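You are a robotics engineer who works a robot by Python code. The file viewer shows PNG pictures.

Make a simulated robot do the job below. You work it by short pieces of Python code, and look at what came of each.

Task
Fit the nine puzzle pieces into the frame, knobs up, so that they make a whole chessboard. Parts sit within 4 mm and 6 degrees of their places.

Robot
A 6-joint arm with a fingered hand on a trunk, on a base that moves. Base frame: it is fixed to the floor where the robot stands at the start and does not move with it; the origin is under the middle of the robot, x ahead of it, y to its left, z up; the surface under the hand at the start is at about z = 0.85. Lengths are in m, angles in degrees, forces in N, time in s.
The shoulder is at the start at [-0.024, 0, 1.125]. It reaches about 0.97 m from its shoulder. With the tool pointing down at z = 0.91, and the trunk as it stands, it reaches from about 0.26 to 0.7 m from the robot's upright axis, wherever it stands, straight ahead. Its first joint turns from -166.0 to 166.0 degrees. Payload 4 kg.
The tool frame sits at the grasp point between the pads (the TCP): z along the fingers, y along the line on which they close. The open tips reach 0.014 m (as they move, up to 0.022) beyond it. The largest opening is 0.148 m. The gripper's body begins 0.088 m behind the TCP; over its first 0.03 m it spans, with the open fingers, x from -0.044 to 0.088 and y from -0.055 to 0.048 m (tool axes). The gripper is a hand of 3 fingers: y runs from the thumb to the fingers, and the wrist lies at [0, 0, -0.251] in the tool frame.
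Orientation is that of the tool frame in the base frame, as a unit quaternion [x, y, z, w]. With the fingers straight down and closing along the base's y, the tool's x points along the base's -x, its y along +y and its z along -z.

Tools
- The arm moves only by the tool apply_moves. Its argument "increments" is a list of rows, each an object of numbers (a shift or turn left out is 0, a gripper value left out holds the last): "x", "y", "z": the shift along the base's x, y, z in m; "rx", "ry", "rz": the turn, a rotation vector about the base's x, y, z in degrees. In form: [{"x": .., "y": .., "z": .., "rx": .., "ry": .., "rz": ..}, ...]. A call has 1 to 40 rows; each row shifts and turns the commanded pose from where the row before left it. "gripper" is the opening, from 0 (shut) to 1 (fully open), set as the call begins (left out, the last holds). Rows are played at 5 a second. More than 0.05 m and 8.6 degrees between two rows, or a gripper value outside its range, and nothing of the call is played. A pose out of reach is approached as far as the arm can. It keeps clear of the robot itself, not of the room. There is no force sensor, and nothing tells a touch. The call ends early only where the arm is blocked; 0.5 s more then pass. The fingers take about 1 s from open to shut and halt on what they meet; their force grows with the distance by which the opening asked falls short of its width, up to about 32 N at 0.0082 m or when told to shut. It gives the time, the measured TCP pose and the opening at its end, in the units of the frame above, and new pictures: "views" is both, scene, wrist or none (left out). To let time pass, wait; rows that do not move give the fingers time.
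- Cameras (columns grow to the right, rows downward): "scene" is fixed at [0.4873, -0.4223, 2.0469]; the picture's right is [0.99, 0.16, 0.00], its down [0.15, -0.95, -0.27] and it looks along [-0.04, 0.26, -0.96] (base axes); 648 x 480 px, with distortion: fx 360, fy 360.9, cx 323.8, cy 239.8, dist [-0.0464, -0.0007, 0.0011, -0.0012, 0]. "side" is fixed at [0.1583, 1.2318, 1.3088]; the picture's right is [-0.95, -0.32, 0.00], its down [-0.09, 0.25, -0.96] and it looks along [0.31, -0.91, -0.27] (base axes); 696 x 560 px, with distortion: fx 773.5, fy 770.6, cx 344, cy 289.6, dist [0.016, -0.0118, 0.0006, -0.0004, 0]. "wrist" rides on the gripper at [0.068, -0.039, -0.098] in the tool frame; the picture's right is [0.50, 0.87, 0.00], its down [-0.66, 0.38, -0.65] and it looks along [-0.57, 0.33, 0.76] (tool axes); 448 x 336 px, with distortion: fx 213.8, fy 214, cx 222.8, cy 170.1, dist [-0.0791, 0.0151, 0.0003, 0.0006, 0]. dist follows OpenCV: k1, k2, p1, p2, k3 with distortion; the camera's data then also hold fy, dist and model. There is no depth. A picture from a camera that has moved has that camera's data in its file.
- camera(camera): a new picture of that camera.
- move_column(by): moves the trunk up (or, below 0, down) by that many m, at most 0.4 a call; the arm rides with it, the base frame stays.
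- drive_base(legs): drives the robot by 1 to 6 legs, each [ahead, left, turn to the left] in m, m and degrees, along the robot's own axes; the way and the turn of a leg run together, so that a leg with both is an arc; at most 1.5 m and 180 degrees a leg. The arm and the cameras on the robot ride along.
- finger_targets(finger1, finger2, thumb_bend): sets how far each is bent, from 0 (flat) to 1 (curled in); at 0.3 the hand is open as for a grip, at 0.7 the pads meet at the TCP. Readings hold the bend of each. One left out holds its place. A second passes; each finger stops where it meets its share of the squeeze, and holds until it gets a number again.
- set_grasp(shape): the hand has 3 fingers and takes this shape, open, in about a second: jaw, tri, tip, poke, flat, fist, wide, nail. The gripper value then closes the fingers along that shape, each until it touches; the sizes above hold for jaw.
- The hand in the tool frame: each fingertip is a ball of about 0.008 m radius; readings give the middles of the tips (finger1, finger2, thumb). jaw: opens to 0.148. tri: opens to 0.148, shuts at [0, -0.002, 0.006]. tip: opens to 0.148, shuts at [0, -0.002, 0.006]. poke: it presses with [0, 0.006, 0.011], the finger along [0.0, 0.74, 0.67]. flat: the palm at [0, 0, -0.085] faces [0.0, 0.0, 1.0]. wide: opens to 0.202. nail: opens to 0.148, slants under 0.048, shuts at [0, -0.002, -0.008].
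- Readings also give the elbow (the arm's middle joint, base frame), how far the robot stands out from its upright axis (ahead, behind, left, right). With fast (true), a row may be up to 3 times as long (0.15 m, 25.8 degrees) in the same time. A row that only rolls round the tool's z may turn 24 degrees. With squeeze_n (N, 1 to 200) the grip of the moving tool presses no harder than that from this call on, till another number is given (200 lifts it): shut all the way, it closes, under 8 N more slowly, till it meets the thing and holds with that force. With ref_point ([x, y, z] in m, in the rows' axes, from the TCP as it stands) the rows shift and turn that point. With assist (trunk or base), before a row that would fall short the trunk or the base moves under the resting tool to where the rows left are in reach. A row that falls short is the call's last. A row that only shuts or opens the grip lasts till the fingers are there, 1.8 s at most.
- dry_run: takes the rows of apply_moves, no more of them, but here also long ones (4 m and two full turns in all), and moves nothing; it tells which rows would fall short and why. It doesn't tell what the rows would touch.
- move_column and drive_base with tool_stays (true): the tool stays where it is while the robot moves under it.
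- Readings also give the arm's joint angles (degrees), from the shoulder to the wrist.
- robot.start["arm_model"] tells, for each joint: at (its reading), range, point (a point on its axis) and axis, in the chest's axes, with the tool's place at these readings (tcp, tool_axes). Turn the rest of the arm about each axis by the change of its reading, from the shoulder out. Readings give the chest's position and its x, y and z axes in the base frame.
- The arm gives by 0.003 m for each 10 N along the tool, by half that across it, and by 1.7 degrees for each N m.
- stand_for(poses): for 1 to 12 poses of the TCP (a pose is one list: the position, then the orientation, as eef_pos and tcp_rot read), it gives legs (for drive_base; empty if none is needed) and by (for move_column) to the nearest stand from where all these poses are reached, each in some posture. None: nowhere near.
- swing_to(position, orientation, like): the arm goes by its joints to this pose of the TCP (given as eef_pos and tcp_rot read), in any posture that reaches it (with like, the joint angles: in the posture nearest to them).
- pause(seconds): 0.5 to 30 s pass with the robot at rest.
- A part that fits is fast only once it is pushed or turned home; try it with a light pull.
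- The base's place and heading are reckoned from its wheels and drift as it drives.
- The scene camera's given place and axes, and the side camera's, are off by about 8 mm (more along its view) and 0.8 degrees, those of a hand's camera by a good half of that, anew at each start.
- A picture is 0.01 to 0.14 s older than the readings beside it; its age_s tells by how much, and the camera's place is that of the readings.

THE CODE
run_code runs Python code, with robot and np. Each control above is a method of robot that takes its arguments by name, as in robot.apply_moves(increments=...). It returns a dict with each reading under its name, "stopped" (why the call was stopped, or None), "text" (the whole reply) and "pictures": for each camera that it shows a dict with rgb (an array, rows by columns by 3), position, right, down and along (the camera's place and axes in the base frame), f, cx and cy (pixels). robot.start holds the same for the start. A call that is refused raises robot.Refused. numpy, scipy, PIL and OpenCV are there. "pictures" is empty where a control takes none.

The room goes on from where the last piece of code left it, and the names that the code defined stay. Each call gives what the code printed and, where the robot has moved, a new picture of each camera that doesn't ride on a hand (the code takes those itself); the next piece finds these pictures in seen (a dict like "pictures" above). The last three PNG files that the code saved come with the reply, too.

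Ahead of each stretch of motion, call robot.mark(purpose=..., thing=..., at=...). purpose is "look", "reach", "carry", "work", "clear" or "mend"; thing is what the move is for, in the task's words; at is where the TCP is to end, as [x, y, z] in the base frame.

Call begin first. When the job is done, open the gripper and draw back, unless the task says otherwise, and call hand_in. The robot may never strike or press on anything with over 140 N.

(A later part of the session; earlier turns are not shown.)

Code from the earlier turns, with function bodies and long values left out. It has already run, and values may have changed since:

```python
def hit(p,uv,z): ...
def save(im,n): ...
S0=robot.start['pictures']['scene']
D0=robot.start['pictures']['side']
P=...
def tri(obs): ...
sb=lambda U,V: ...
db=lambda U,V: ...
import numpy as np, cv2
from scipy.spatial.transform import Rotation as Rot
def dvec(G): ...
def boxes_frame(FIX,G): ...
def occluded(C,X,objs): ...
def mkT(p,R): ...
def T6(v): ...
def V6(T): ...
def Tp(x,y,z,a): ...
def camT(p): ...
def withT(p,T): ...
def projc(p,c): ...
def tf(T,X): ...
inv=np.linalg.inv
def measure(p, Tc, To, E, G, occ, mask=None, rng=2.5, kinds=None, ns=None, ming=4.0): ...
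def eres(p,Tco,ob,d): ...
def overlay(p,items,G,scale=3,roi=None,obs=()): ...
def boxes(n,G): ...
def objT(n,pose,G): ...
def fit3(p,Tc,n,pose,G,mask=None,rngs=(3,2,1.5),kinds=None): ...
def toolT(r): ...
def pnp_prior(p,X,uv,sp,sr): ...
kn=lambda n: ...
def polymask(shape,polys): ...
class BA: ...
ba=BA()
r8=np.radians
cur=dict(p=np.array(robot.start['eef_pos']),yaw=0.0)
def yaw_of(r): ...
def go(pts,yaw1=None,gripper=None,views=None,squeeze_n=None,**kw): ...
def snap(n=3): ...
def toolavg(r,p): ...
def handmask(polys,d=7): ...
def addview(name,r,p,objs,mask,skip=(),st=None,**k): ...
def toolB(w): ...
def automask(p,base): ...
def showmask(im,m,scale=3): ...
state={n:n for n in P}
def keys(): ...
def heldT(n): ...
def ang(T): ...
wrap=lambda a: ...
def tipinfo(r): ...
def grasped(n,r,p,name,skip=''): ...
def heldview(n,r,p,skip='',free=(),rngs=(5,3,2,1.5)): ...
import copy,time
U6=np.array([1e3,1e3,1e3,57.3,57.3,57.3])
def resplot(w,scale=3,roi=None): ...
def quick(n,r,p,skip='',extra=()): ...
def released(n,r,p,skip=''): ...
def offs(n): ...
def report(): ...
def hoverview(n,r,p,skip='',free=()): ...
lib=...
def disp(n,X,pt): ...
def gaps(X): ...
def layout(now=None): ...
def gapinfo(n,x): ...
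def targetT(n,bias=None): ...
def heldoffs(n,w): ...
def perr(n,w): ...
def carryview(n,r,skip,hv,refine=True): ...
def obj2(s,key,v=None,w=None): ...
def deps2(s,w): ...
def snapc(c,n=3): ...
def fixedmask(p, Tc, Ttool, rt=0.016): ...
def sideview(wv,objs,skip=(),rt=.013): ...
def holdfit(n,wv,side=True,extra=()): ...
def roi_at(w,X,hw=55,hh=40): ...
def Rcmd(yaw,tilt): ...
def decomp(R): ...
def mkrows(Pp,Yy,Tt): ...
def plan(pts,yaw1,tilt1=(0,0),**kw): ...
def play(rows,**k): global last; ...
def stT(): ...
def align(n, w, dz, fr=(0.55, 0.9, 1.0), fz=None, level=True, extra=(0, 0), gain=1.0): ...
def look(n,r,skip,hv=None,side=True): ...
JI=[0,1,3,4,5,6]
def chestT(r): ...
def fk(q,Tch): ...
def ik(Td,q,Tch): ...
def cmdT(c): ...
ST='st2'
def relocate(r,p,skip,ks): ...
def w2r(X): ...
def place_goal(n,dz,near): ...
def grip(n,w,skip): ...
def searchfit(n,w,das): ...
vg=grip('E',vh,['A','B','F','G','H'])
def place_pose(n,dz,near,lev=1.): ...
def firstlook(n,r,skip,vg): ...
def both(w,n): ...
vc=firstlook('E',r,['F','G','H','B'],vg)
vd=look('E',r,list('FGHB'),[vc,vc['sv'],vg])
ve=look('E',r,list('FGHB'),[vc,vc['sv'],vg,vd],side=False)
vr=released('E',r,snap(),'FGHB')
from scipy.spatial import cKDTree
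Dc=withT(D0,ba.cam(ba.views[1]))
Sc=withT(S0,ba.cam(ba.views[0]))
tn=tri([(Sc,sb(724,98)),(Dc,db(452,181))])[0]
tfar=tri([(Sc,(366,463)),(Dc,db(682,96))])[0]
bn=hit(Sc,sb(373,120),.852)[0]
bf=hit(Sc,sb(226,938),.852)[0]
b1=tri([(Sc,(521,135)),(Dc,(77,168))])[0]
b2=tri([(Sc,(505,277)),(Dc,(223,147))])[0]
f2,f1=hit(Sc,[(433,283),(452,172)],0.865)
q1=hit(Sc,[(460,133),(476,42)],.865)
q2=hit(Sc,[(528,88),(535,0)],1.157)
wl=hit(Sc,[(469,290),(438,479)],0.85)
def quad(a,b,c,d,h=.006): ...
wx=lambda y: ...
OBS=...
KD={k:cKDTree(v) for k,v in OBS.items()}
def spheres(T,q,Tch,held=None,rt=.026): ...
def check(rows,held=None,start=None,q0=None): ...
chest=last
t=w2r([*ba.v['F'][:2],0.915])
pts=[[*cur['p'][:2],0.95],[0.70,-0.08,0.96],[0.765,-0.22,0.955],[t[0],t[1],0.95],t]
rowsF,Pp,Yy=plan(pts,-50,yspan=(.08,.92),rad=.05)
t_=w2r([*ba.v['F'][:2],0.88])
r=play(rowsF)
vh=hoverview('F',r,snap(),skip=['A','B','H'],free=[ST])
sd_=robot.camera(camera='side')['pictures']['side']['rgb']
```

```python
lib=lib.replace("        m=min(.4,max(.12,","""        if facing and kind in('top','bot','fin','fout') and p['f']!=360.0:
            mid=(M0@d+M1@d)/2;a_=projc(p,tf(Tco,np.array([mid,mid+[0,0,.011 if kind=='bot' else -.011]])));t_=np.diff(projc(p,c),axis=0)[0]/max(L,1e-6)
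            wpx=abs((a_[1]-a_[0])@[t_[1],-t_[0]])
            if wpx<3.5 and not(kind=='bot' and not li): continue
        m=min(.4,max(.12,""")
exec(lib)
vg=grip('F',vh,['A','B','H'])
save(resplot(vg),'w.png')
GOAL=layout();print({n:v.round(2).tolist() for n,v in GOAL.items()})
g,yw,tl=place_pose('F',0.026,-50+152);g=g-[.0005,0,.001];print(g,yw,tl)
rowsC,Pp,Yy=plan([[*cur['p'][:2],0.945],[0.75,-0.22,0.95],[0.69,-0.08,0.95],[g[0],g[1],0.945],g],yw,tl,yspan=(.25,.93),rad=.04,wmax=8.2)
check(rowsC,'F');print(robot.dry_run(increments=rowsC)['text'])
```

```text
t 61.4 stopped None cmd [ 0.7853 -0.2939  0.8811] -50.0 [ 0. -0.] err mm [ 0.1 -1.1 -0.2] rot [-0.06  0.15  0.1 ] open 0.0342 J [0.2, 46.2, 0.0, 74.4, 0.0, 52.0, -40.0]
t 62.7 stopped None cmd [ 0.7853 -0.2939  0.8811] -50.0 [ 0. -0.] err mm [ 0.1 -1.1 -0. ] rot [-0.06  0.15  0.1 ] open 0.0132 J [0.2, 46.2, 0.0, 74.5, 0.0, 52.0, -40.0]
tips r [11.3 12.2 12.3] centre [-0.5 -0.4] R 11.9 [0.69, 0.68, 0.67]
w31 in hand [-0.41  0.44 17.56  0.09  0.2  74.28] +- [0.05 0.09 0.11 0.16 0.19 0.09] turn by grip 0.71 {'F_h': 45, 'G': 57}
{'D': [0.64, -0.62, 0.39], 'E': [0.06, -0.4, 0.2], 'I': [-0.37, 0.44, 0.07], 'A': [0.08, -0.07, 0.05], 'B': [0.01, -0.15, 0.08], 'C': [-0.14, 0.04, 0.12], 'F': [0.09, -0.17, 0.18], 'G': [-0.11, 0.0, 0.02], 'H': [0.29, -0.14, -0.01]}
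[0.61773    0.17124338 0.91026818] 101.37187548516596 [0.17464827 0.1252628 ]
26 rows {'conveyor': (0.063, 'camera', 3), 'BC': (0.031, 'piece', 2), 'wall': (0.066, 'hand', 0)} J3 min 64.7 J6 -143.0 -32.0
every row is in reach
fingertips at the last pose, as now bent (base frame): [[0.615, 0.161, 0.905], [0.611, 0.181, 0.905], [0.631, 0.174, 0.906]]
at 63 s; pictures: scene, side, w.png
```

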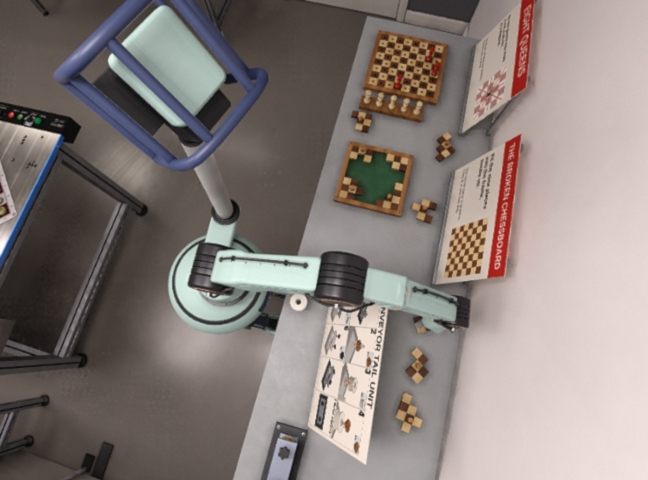

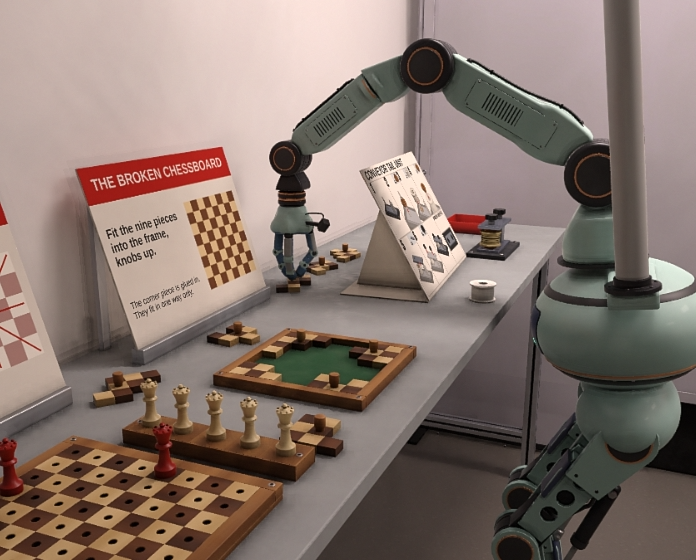

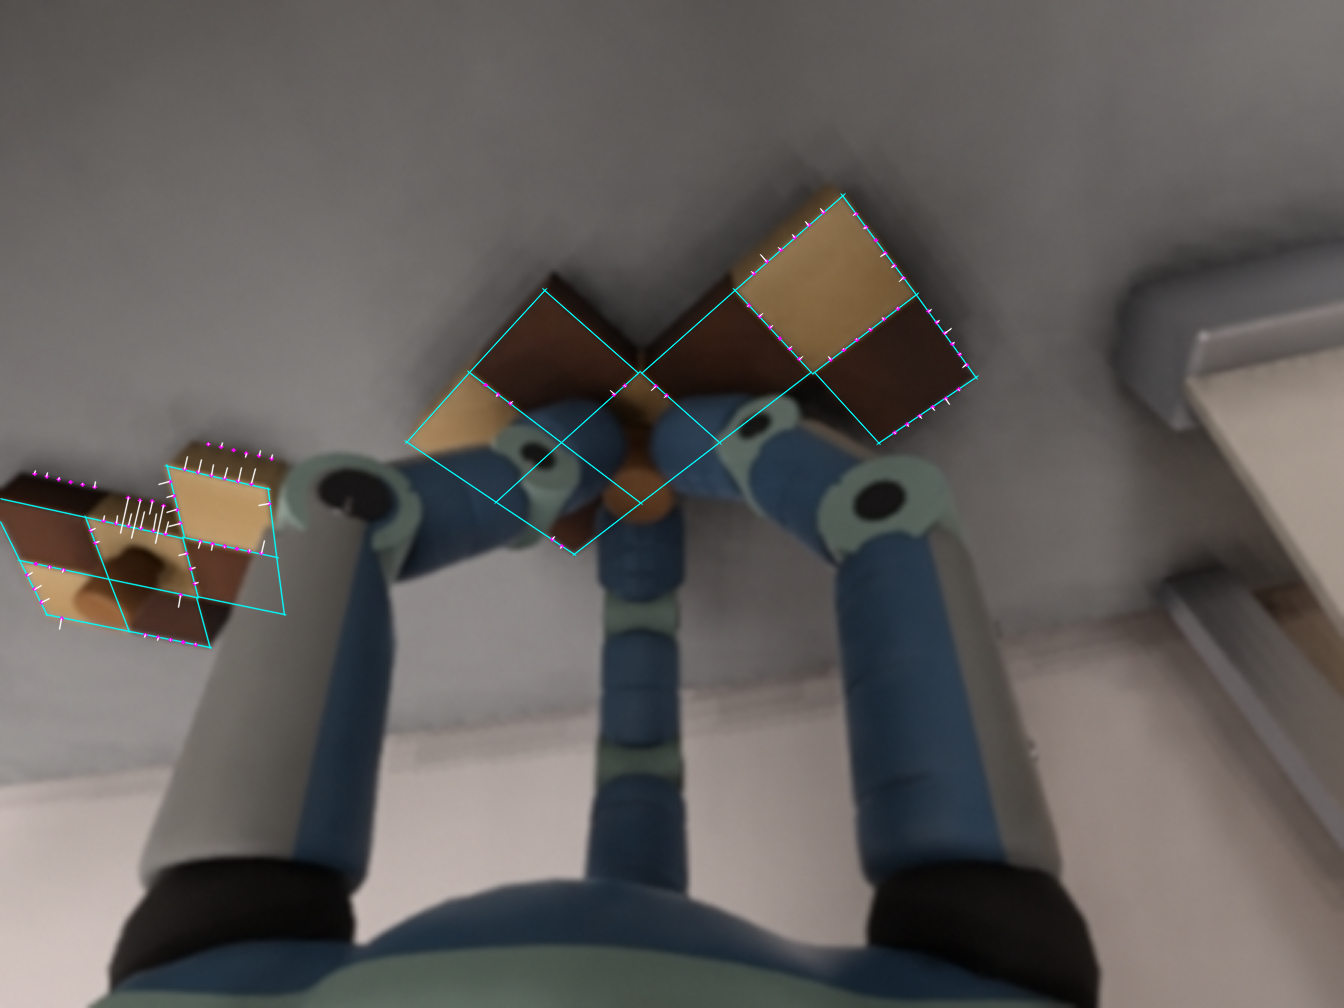

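```python
robot.mark(purpose='carry',thing='puzzle piece (hook with a block) to its place in the frame',at=[float(g[0]),float(g[1]),float(g[2]-.025)])
r=play(rowsC+[dict(x=0)]);tipinfo(r)
vc=firstlook('F',r,['G','H','B'],vg);both(vc,'F')
```

```text
t 68.5 stopped None cmd [0.6177 0.1712 0.9103] 101.37 [0.2 0.1] err mm [ 3.4 -1.9 -0.8] rot [-0.12  0.12  0.24] open 0.0132 J [-46.0, 51.0, 0.0, 64.0, -6.1, 60.0, -142.6]
tips r [11.3 12.2 12.3] centre [-0.5 -0.4] R 11.9 [0.69, 0.68, 0.67]
w32 in hand [-0.45  0.41 17.64  0.83  0.1  73.9 ] {'fr': 78, 'A': 8, 'D_p': 34, 'E_p': 26, 'F_h': 37, 'I_p': 8} view [-0.33  0.18  0.59  0.02  0.02 -0.17] sd [0.03 0.04 0.07 0.02 0.02 0.01]
   with side [-0.51  0.51 17.79  0.64  0.15 74.02] +- [0.05 0.08 0.1  0.19 0.21 0.09] {'fr': 66, 'E_p': 10, 'F_h': 10, 'I_p': 6}
F err mm [ 2.88 -0.93 22.9 ] yaw 0.12 tilt [-0.38 -0.02] z range 22.6 23.2 gaps {'-y': (0.7, 'D'), '+x': (-2.1, 'W'), '+y': (1.66, '#')}
at 69 s; pictures: scene, side, w.png, a.png
```

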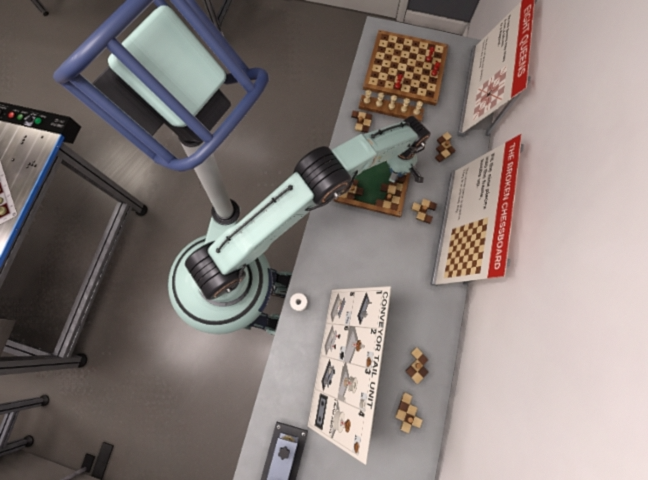

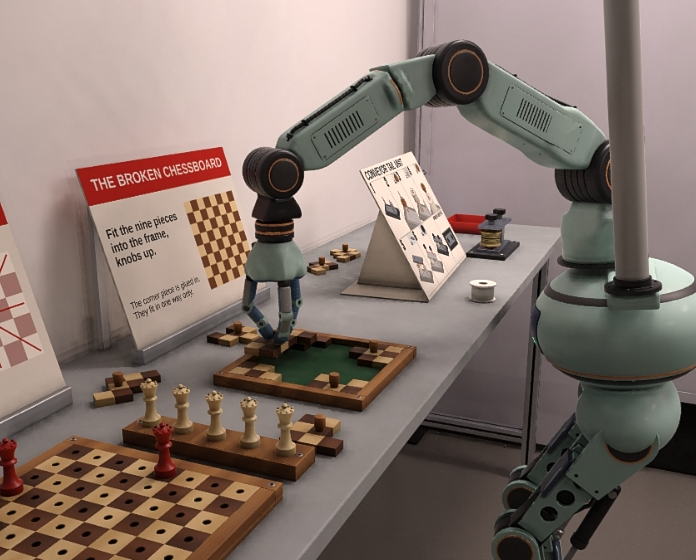

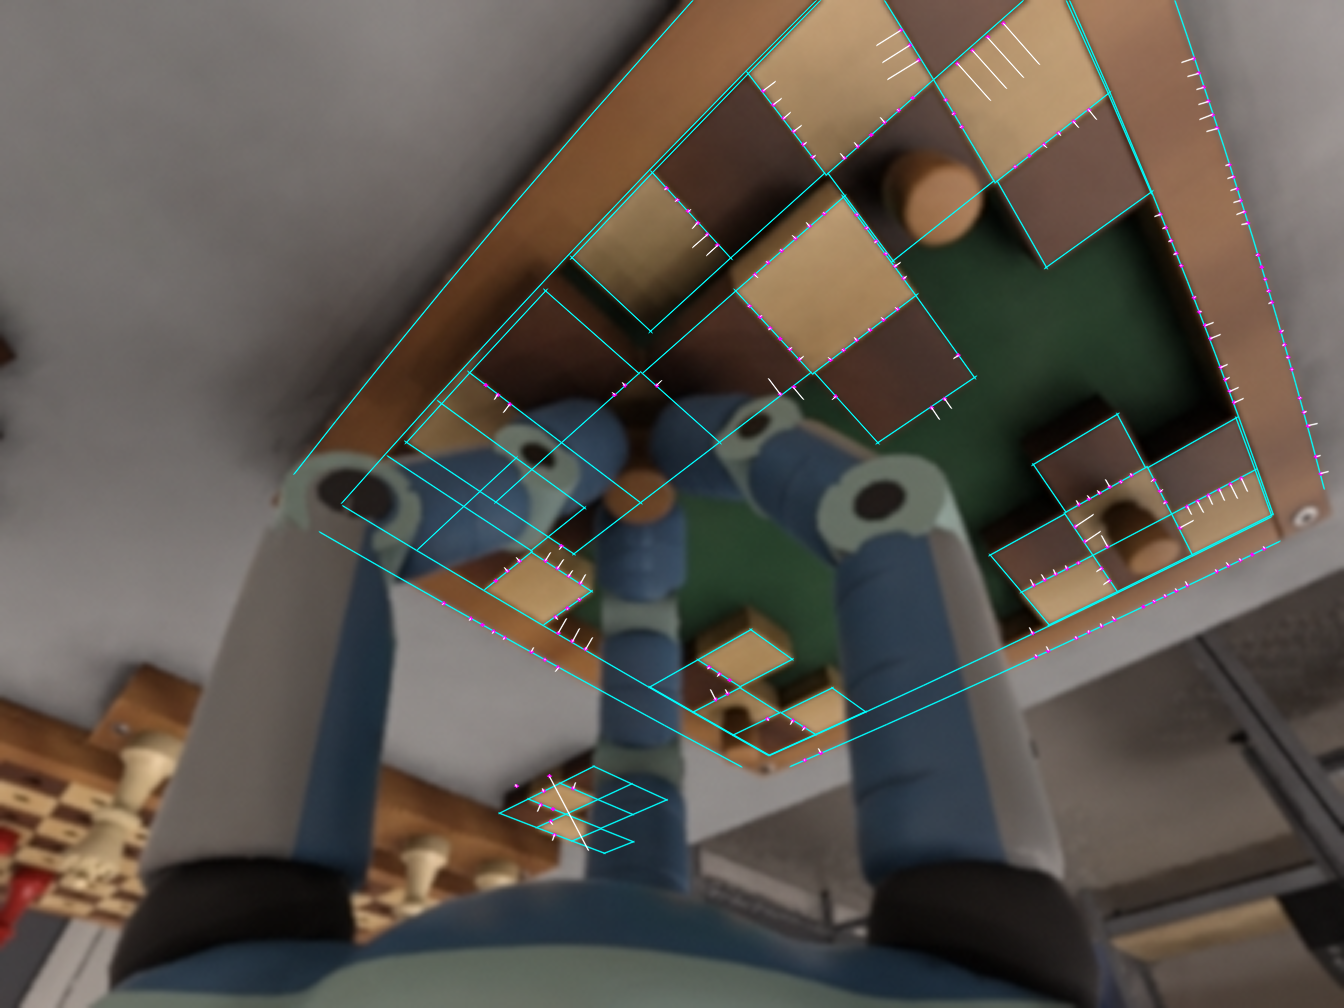

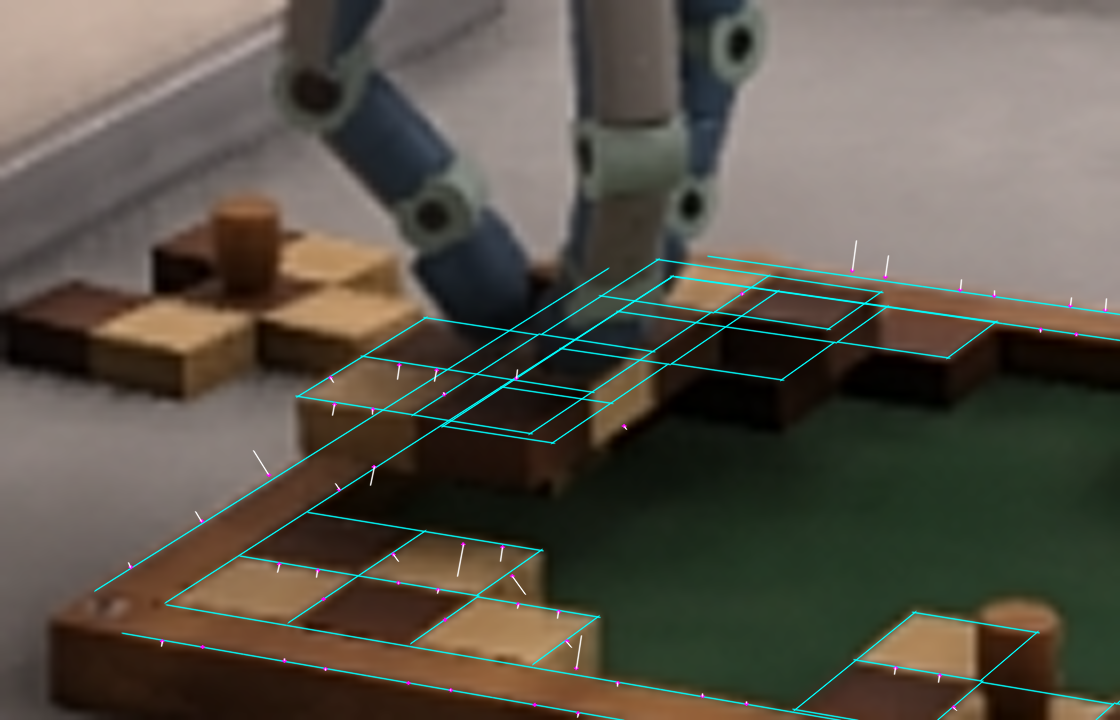

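```python
from collections import defaultdict
st_=defaultdict(list);d=dvec(ba.G())
for w in ba.views:
    if w['cam']!='wrist': continue
    Ti=inv(ba.cam(w))
    for k,ob in w['obs'].items():
        if k not in ba.v: continue
        T=Ti@ba.obj(k,w=w);e=eres(w['p'],T,ob,d);X=ob['M']@d
        for x,ee,kd,nn in zip(X,e,ob['kind'],ob['n']):
            if kd!='in': continue
            c=x[:2]/.026+(3.5 if k=='fr' else 0);fx=abs(c[0]%1-.5)<1e-3
            key=(k.split('_')[0],'x' if fx else 'y',round(c[0],1) if fx else round(c[0]),round(c[1]) if fx else round(c[1],1))
            u=np.array([1e-3,0,0]) if fx else np.array([0,1e-3,0])
            q=projc(w['p'],tf(T,np.array([x,x+u])));ppm=(q[1]-q[0])@nn
            if abs(ppm)>.9: st_[key].append((-ee/ppm,w['name'],np.sign(ppm)))
for key in sorted(st_):
    v=st_[key];by=defaultdict(list)
    for a,b,_ in v: by[b].append(a)
    if len(by)>=3 and key[0] in('D','fr','E','I'): print(key,'light->dark',int(v[0][2]),'mean %.2f'%np.median([a for a,_,_ in v]),' '.join('%s:%.2f'%(b,np.median(a)) for b,a in by.items()))
im=vc['p']['rgb'][0:110,240:400];save(cv2.resize(im,None,fx=8,fy=8,interpolation=cv2.INTER_CUBIC),'a.png')
```

```text
('D', 'x', np.float64(-1.5), 1) light->dark 1 mean -0.12 w1:0.00 w2:-0.02 w5:-0.12 w6:-0.32 w7:-0.34 w8:-0.14 w9:-0.14 w10:-0.13 w11:-0.13 w12:-0.04 w13:-0.06 w14:-0.08 w26:-0.90 w32:-0.08
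('D', 'x', np.float64(-0.5), 1) light->dark -1 mean 0.23 w1:-0.10 w5:0.18 w6:-0.09 w7:-0.01 w8:0.29 w9:0.29 w10:0.29 w11:0.29 w12:0.38 w13:0.26 w14:0.23 w26:-0.47 w32:0.13
('D', 'x', np.float64(0.5), 0) light->dark -1 mean -0.02 w2:0.15 w4:0.08 w5:0.09 w14:0.11 w26:-0.66 w27:-0.55 w28:-0.54 w29:-0.55 w32:-0.03
('D', 'x', np.float64(0.5), 1) light->dark 1 mean -0.18 w2:-0.08 w4:-0.18 w5:-0.06 w6:-0.29 w7:-0.25 w8:-0.17 w9:-0.21 w10:-0.20 w11:-0.19 w12:-0.08 w13:-0.05 w14:-0.27 w26:-0.57 w32:-0.40
('D', 'y', 0, np.float64(0.5)) light->dark -1 mean 0.21 w1:-0.02 w5:0.11 w6:0.38 w7:0.40 w8:0.39 w9:0.37 w10:0.39 w11:0.39 w12:0.35 w13:0.22 w14:0.04 w26:-0.26 w27:-0.15 w28:-0.21 w32:0.05
('D', 'y', 1, np.float64(-0.5)) light->dark -1 mean -0.03 w1:0.10 w5:-0.02 w6:0.30 w7:0.14 w8:0.41 w9:0.40 w10:0.38 w11:0.38 w12:0.26 w13:-0.04 w14:-0.07 w26:-0.80 w27:-0.76 w28:-0.74 w29:-0.76 w32:-0.07
('D', 'y', 1, np.float64(0.5)) light->dark 1 mean -0.74 w2:-0.04 w5:-0.34 w26:-0.76 w27:-0.78 w28:-0.74 w29:-0.73 w32:-0.77
('E', 'x', np.float64(-0.5), 0) light->dark -1 mean -0.00 w6:-0.19 w7:-0.00 w24:0.36 w29:-0.83
('E', 'x', np.float64(-0.5), 1) light->dark 1 mean 0.01 w5:-0.04 w6:0.20 w7:0.12 w24:0.05 w25:0.01 w26:-0.06 w27:0.04 w28:-0.00 w29:-1.05
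('E', 'x', np.float64(0.5), 0) light->dark 1 mean 0.16 w6:0.13 w7:-0.05 w23:0.01 w24:0.21
('E', 'y', -1, np.float64(-0.5)) light->dark 1 mean 0.33 w24:0.94 w29:0.33 w32:-0.34
('E', 'y', -1, np.float64(0.5)) light->dark -1 mean 0.16 w24:1.00 w25:0.21 w26:0.05 w27:0.11 w28:-0.03 w32:0.14
('E', 'y', 0, np.float64(-0.5)) light->dark -1 mean 0.05 w24:0.84 w29:0.38 w32:0.05
('E', 'y', 0, np.float64(0.5)) light->dark 1 mean 0.21 w24:0.83 w25:0.35 w26:0.18 w27:-0.16 w28:-0.14 w29:0.27 w32:-0.45
('I', 'x', np.float64(0.5), -1) light->dark -1 mean -0.01 w15:-0.10 w17:-0.11 w18:0.01 w19:-0.08 w20:0.16 w21:0.04 w22:-0.01
('I', 'x', np.float64(0.5), 1) light->dark -1 mean -0.00 w15:-0.01 w17:-0.06 w18:-0.11 w19:0.06 w20:0.26 w21:0.01 w22:0.00
('I', 'y', 0, np.float64(-0.5)) light->dark -1 mean 0.05 w15:0.14 w21:0.31 w22:0.02
('I', 'y', 0, np.float64(0.5)) light->dark 1 mean -0.09 w15:-0.10 w21:0.02 w22:-0.13
('fr', 'x', np.float64(5.5), 7) light->dark 1 mean 0.05 w8:0.01 w9:0.03 w10:0.03 w11:-0.04 w22:0.10 w32:0.11
('fr', 'x', np.float64(6.5), 6) light->dark 1 mean -0.04 w8:-0.04 w9:-0.04 w10:-0.05 w11:-0.04 w12:-0.04 w13:-0.06 w14:-0.05 w22:0.08
('fr', 'y', 6, np.float64(6.5)) light->dark 1 mean 0.03 w8:0.02 w9:0.04 w10:0.05 w11:0.03 w22:0.08
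at 69 s; pictures: a.png
```

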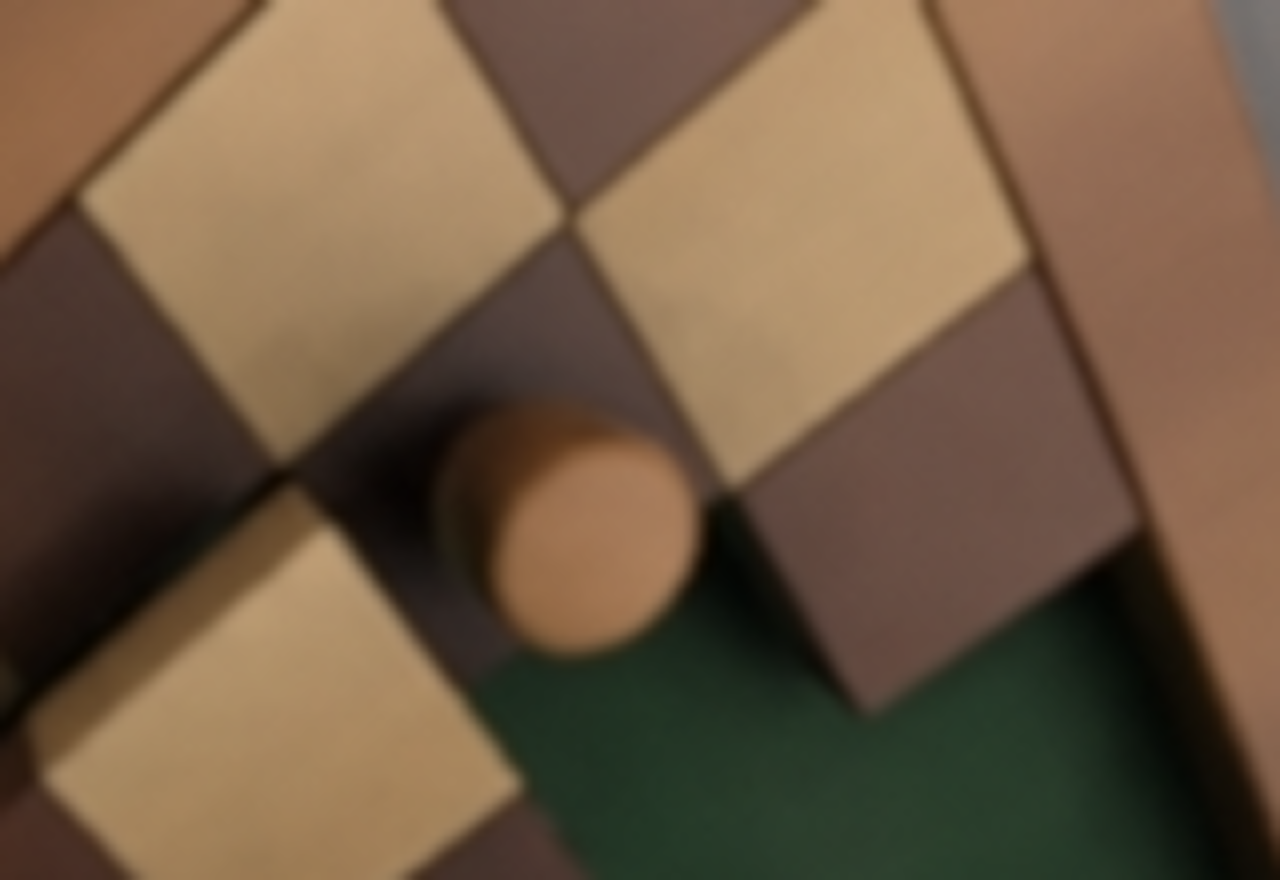

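```python
def globalfit(it=3,remeasure=True):
    live=set(state.values());vs_=[]
    for w in ba.views:
        if 'wv' in w and not any(k in live and k.endswith('_h') for k in w['objs']): w['skip']=list(set(w['skip'])|{k for k in w['objs'] if k.endswith('_h')})
        if 'tool' in w and not any(k in live and k.endswith('_h') for k in w['objs']): w['skip']=list(set(w['skip'])|{k for k in w['objs'] if k.endswith('_h')})
        if 'wv' in w and not any(k in live and k.endswith('_h') for k in w['objs']): w['sg']=3.0
        vs_.append(w)
    free=[k for k in ba.v if not(k.endswith('_h') and k not in live) and not k.endswith('_g')]
    for w in vs_:
        for k in w['skip']: w['obs'].pop(k,None)
    ba.solve(free=free,views=vs_,it=it)
    if remeasure:
        for w in vs_: ba.meas(w,1.5)
        ba.solve(free=free,views=vs_,it=2)
for n in 'DIE': ba.prior[n+'_p']=(ba.v[n+'_p'].copy(),np.array([.002,.002,.03]))
vg['skip'].remove('F_h');ba.meas(vg,1.5)
t0=time.time();globalfit();print(time.time()-t0)
ba.show(['c','h','a','b','zf','fl','z0','he','fr','st2','bias_wrist']);report()
print((ba.v['F_h']*U6).round(2));GOAL=layout();print(GOAL['F']);perr('F',vc)
r=align('F',vc,0.0138,fr=(.8,1,1),fz=(.3,.7,1),level=False,extra=(-1.0,0))
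vd=look('F',r,list('GHB'),[vc,vc['sv'],vg]);both(vd,'F')
```

```text
Traceback (most recent call last):
  File "code43", line 18, in <module>
    t0=time.time();globalfit();print(time.time()-t0)
                   ~~~~~~~~~^^
  File "code43", line 11, in globalfit
    for k in w['skip']: w['obs'].pop(k,None)
             ~^^^^^^^^
KeyError: 'skip'
at 69 s; pictures: none, as the robot has not moved
```

```python
for w in ba.views: w.setdefault('skip',[])
t0=time.time();globalfit();print(time.time()-t0)
ba.show(['c','h','a','b','zf','fl','z0','he','fr','st2','bias_wrist']);report()
print((ba.v['F_h']*U6).round(2));GOAL=layout();print(GOAL['F']);perr('F',vc)
r=align('F',vc,0.0138,fr=(.8,1,1),fz=(.3,.7,1),level=False,extra=(-1.0,0))
vd=look('F',r,list('GHB'),[vc,vc['sv'],vg]);both(vd,'F')
```

```text
12.877211332321167
c [0.51] +- [0.02]
h [11.38] +- [0.08]
a [104.67] +- [0.06]
b [119.87] +- [0.07]
zf [-0.14] +- [0.04]
fl [6.07] +- [0.04]
z0 [851.1] +- [0.71]
he [ 5.96  0.93 -9.09  1.71  5.83  4.  ] +- [0.19 0.47 0.54 0.41 0.64 0.7 ]
fr [556.22 158.12 -82.66] +- [0.2  0.18 0.86]
st2 [ 4.16 -3.42  0.25 -3.5 ] +- [0.34 0.57 0.28 0.76]
bias_wrist [-27.9  238.28   6.56 -25.89  62.51 134.48] +- [ 7.16 25.54 28.94 27.38 51.09 37.71]
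{'D': [0.66, -0.52, 0.04], 'E': [-0.02, -0.44, -0.1], 'I': [-0.5, 0.43, 0.07]}
[-0.55  0.6  16.87  0.21  0.08 74.12]
[ 0.10865905 -0.16966487  0.19974883]
F err mm [ 2.82 -0.95 23.  ] yaw 0.21 tilt [0.09 0.01] z range 22.9 23.1 gaps {'-y': (0.56, 'D'), '+x': (-2.09, 'W'), '+y': (1.6, '#')}
  move mm [-3.83  0.93 -9.2 ] turn [-0.   -0.   -0.21]
t 69.4 stopped None cmd [0.6139 0.1722 0.9011] 101.16 [0.2 0.1] err mm [ 3.  -0.3  0.8] rot [-0.12  0.12  0.45] open 0.0132 J [-46.3, 51.4, 0.0, 64.8, -6.2, 58.8, -142.1]
w33 in hand (this view) [-0.55  0.5  16.98  0.81  0.21 73.84] {'fr': 93, 'A': 9, 'D_p': 30, 'E_p': 26, 'F_h': 33, 'I_p': 8} tool err [ 7.27 -6.01 -0.13] sd [0.03 0.03 0.06 0.02 0.02 0.01]
   with side [-0.57  0.58 16.91  0.33  0.01 74.01] +- [0.03 0.04 0.06 0.1  0.13 0.05] {'fr': 64, 'D_p': 1, 'E_p': 10, 'F_h': 15, 'I_p': 6}
F err mm [-1.75  1.12 15.46] yaw 0.04 tilt [-0.05 -0.13] z range 15.3 15.6 gaps {'-y': (2.28, 'D'), '+x': (2.68, 'W'), '+y': (0.04, '#')}
at 69 s; pictures: scene, side, w.png, a.png
```

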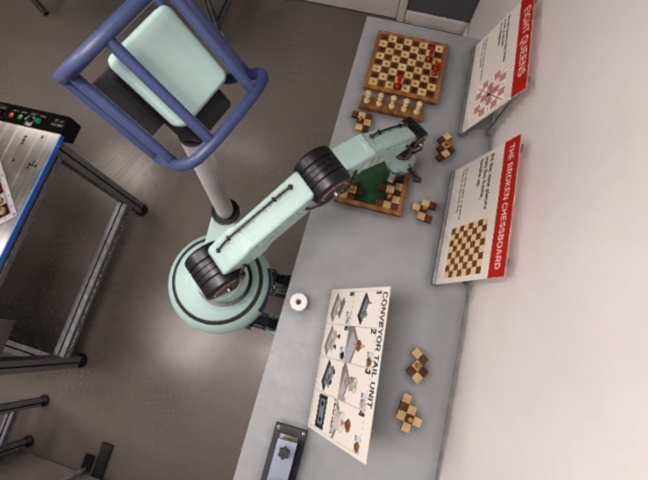

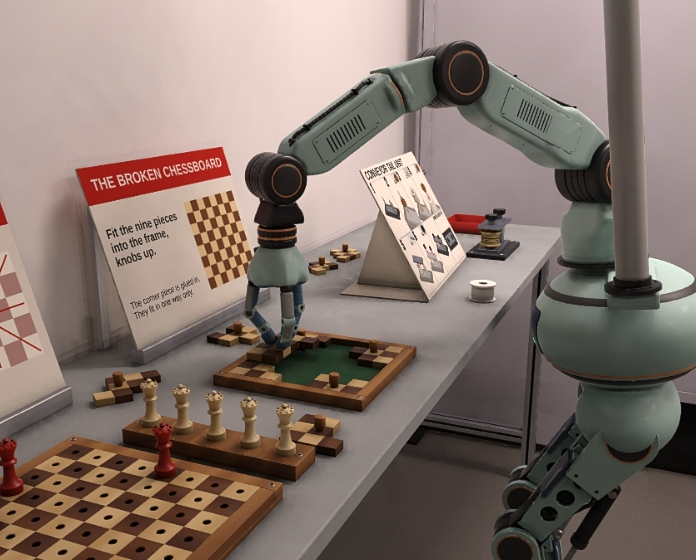

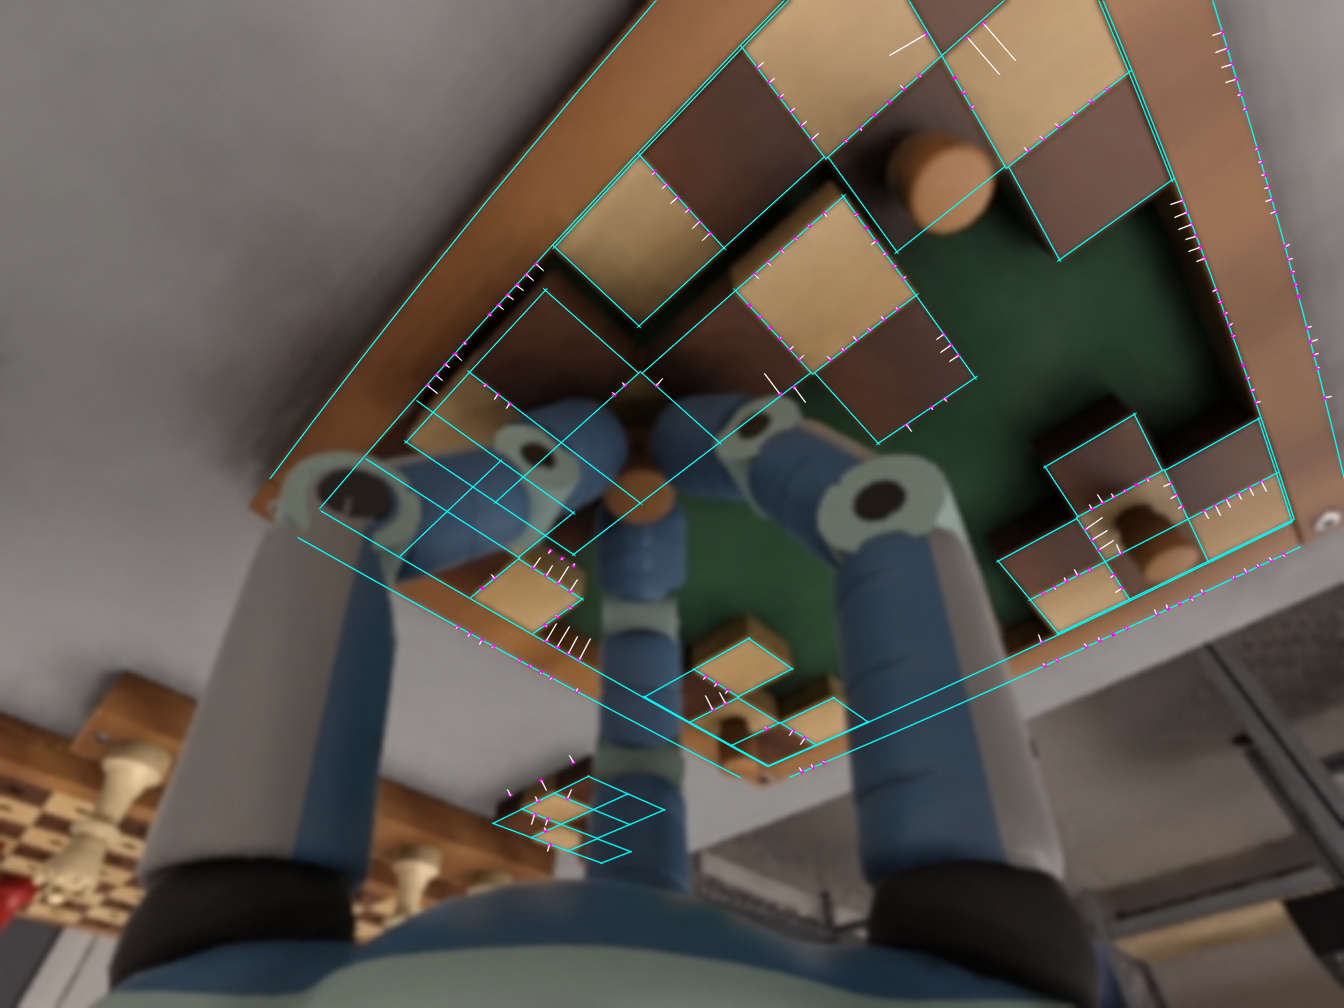

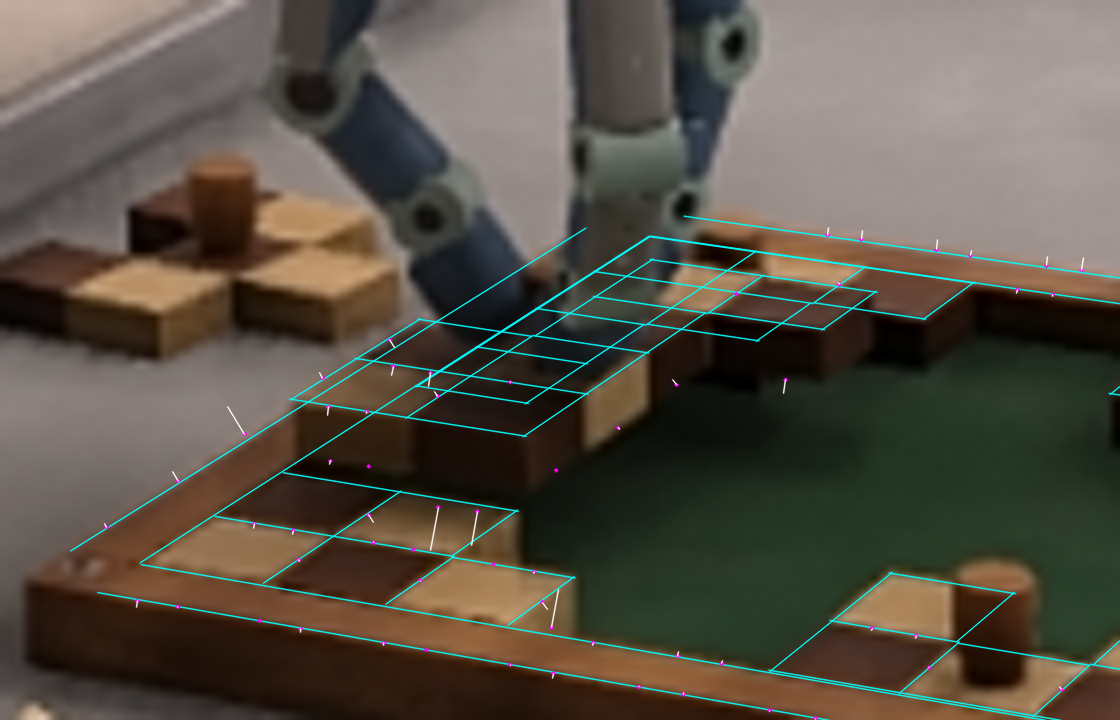

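```python
r=align('F',vd,0.0125,fr=(1,1),fz=(.6,1),level=False,extra=(-1.0,0))
ve=look('F',r,list('GHB'),[vc,vc['sv'],vg,vd,vd['sv']])
```

```text
move mm [ 0.76 -1.12 -2.96] turn [-0.    0.   -0.04]
t 70.1 stopped None cmd [0.6147 0.1711 0.8981] 101.12 [0.2 0.1] err mm [ 1.8  0.1 -0.3] rot [-0.12  0.12  0.49] open 0.0132 J [-46.2, 51.5, 0.0, 65.1, -6.2, 58.4, -142.2]
w34 in hand (this view) [-0.58  0.53 16.92  0.68 -0.01 73.84] {'fr': 84, 'A': 10, 'D_p': 31, 'E_p': 26, 'F_h': 33, 'I_p': 7} tool err [ 6.7  -6.08 -0.88] sd [0.02 0.04 0.06 0.02 0.02 0.01]
   with side [-0.58  0.57 16.93  0.42  0.04 73.97] +- [0.02 0.04 0.05 0.09 0.11 0.04] {'fr': 67, 'D_p': 1, 'E_p': 10, 'F_h': 17, 'I_p': 6}
F err mm [-1.56 -0.07 11.76] yaw 0.03 tilt [-0.12 -0.1 ] z range 11.6 11.9 gaps {'-y': (1.11, 'D'), '+x': (2.38, 'W'), '+y': (1.21, '#')}
at 70 s; pictures: scene, side
```

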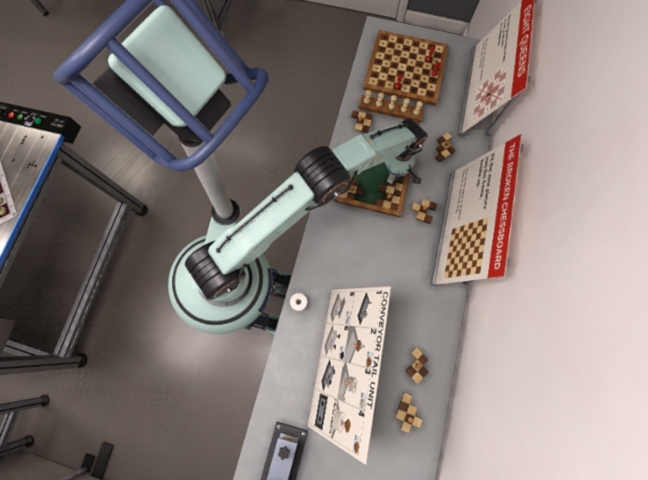

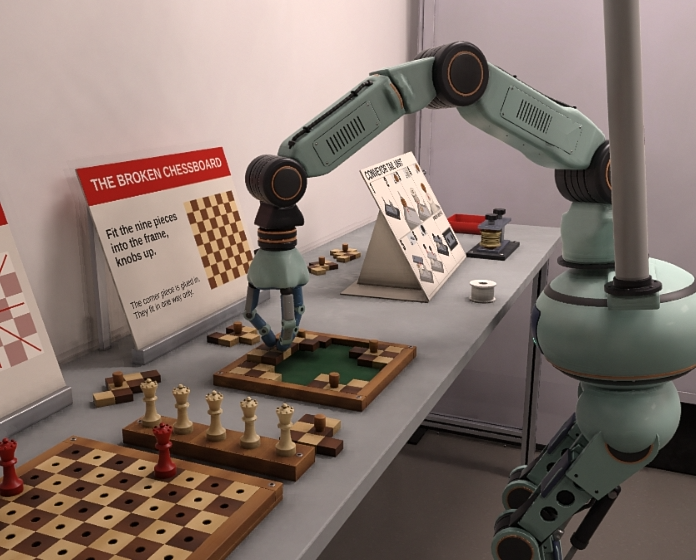

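```python
r=align('F',ve,0.0006,fr=(0,.4,.9,1),fz=(.3,.6,.85,1),level=False,extra=(.3,0))
vf=look('F',r,list('GHB'),[vc,vc['sv'],vg,vd,vd['sv']],side=False)
save(resplot(vf),'w.png')
```

```text
move mm [  1.86   0.08 -11.16] turn [ 0.   -0.   -0.03]
t 71.1 stopped None cmd [0.6165 0.1711 0.887 ] 101.09 [0.2 0.1] err mm [1.6 1.1 0.5] rot [-0.12  0.12  0.52] open 0.0132 J [-46.0, 52.6, 0.0, 64.7, -6.2, 57.7, -142.2]
w35 in hand (this view) [-0.59  0.57 16.98  0.75  0.08 73.81] {'fr': 85, 'A': 8, 'D_p': 32, 'E_p': 26, 'F_h': 35, 'I_p': 9} tool err [ 6.34 -5.24 -0.  ] sd [0.02 0.03 0.05 0.02 0.02 0.01]
   with side [-0.58  0.59 16.94  0.45  0.06 73.97] +- [0.02 0.04 0.05 0.09 0.11 0.04] {'fr': 64, 'D_p': 1, 'E_p': 10, 'F_h': 15, 'I_p': 6}
F err mm [-0.04  0.85  1.46] yaw 0.05 tilt [-0.2  -0.11] z range 1.2 1.7 gaps {'-y': (2.15, 'D'), '+x': (0.95, 'W'), '+y': (0.16, '#')}
at 71 s; pictures: scene, side, w.png
```

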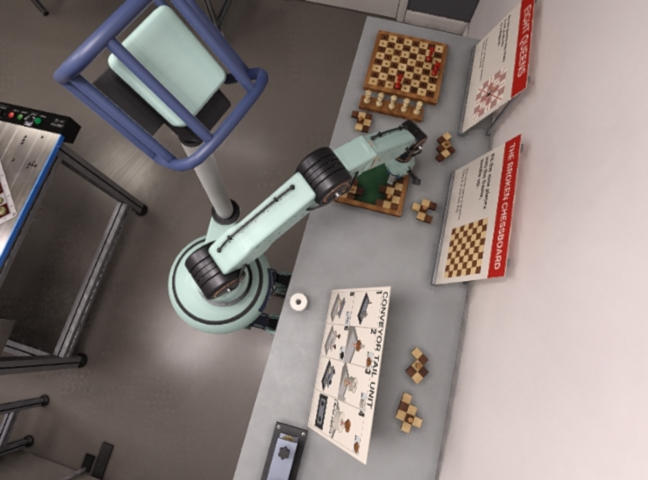

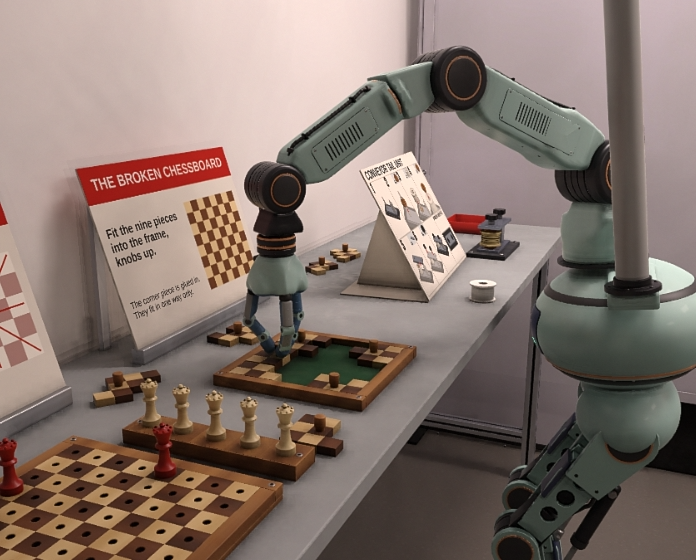

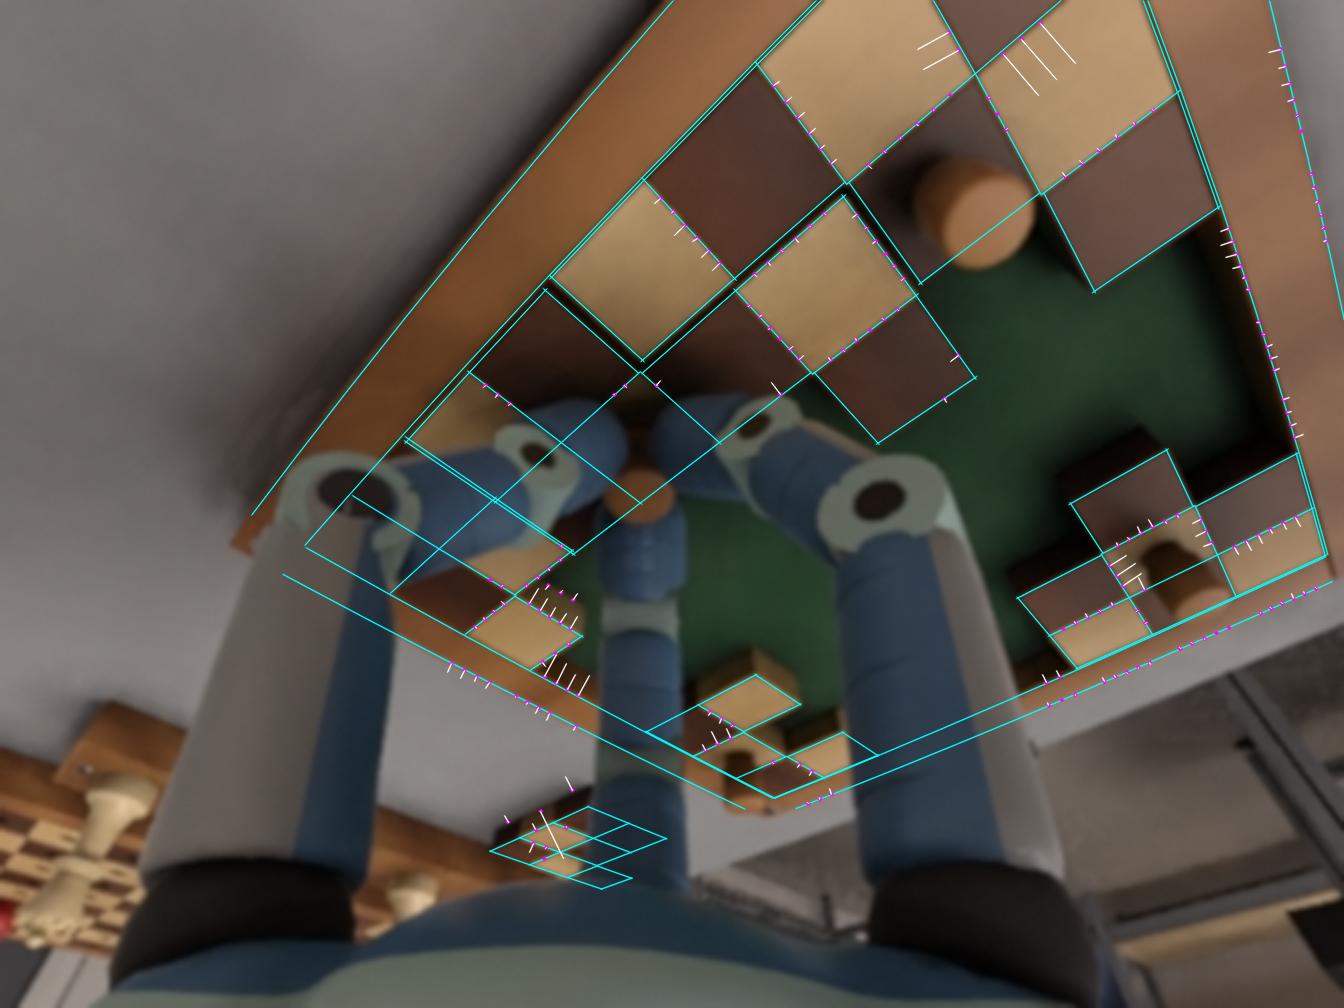

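```python
r=align('F',vf,0.0002,fr=(1,1),fz=(.5,1),level=False,extra=(.3,-.1))
vf2=look('F',r,list('GHB'),[vc,vc['sv'],vg,vd,vd['sv']],side=False)
robot.mark(purpose='clear',thing='puzzle piece (hook with a block)',at=[float(cur['p'][0]),float(cur['p'][1]),0.94])
r=play([dict(x=0)],gripper=0.21)
vr=released('F',r,snap(),'GHB');report()
save(resplot(vr),'w.png')
t=w2r([*ba.v['H'][:2],0.915])
pts=[[*cur['p'][:2],0.95],[0.70,-0.06,0.955],[0.76,-0.22,0.955],[0.77,-0.45,0.95],[t[0],t[1],0.945],t]
rowsH,Pp,Yy=plan(pts,-88,yspan=(.04,.75),rad=.05,wmax=8.3)
check(rowsH);print(robot.dry_run(increments=rowsH)['text'])
```

```text
move mm [ 0.35 -0.95 -1.26] turn [-0.   -0.   -0.05]
t 71.8 stopped None cmd [0.6169 0.1702 0.8857] 101.04 [0.2 0.1] err mm [0.7 0.8 0.9] rot [-0.12  0.12  0.57] open 0.0132 J [-46.0, 52.6, 0.0, 64.9, -6.2, 57.5, -142.3]
w36 in hand (this view) [-0.53  0.5  16.59  0.08 -0.48 73.96] {'fr': 85, 'A': 8, 'D_p': 33, 'E_p': 25, 'F_h': 23, 'I_p': 8} tool err [ 6.25 -5.26  0.27] sd [0.02 0.03 0.05 0.02 0.02 0.01]
   with side [-0.57  0.58 16.91  0.37  0.03 74.01] +- [0.02 0.04 0.06 0.1  0.12 0.05] {'fr': 64, 'D_p': 1, 'E_p': 10, 'F_h': 15, 'I_p': 6}
F err mm [ 0.21 -0.12  0.5 ] yaw 0.07 tilt [-0.12 -0.14] z range 0.3 0.7 gaps {'-y': (1.2, 'D'), '+x': (0.61, 'W'), '+y': (1.09, '#')}
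t 72.9 stopped None cmd [0.6169 0.1702 0.8857] 101.04 [0.2 0.1] err mm [0.7 0.8 0.9] rot [-0.12  0.12  0.57] open 0.03 J [-46.0, 52.6, 0.0, 64.9, -6.2, 57.5, -142.3]
{'D': [0.66, -0.52, 0.04], 'E': [-0.02, -0.44, -0.1], 'F': [0.19, -0.27, 0.47], 'I': [-0.5, 0.43, 0.07]}
32 rows {'conveyor': (0.048, 'camera', 18), 'BC': (0.022, 'finger', 16), 'wall': (0.06, 'hand', 31)} J3 min 53.3 J6 -142.0 -15.0
every row is in reach
fingertips at the last pose, as now bent (base frame): [[0.781, -0.579, 0.908], [0.783, -0.619, 0.908], [0.747, -0.601, 0.908]]
at 73 s; pictures: scene, side, w.png
```

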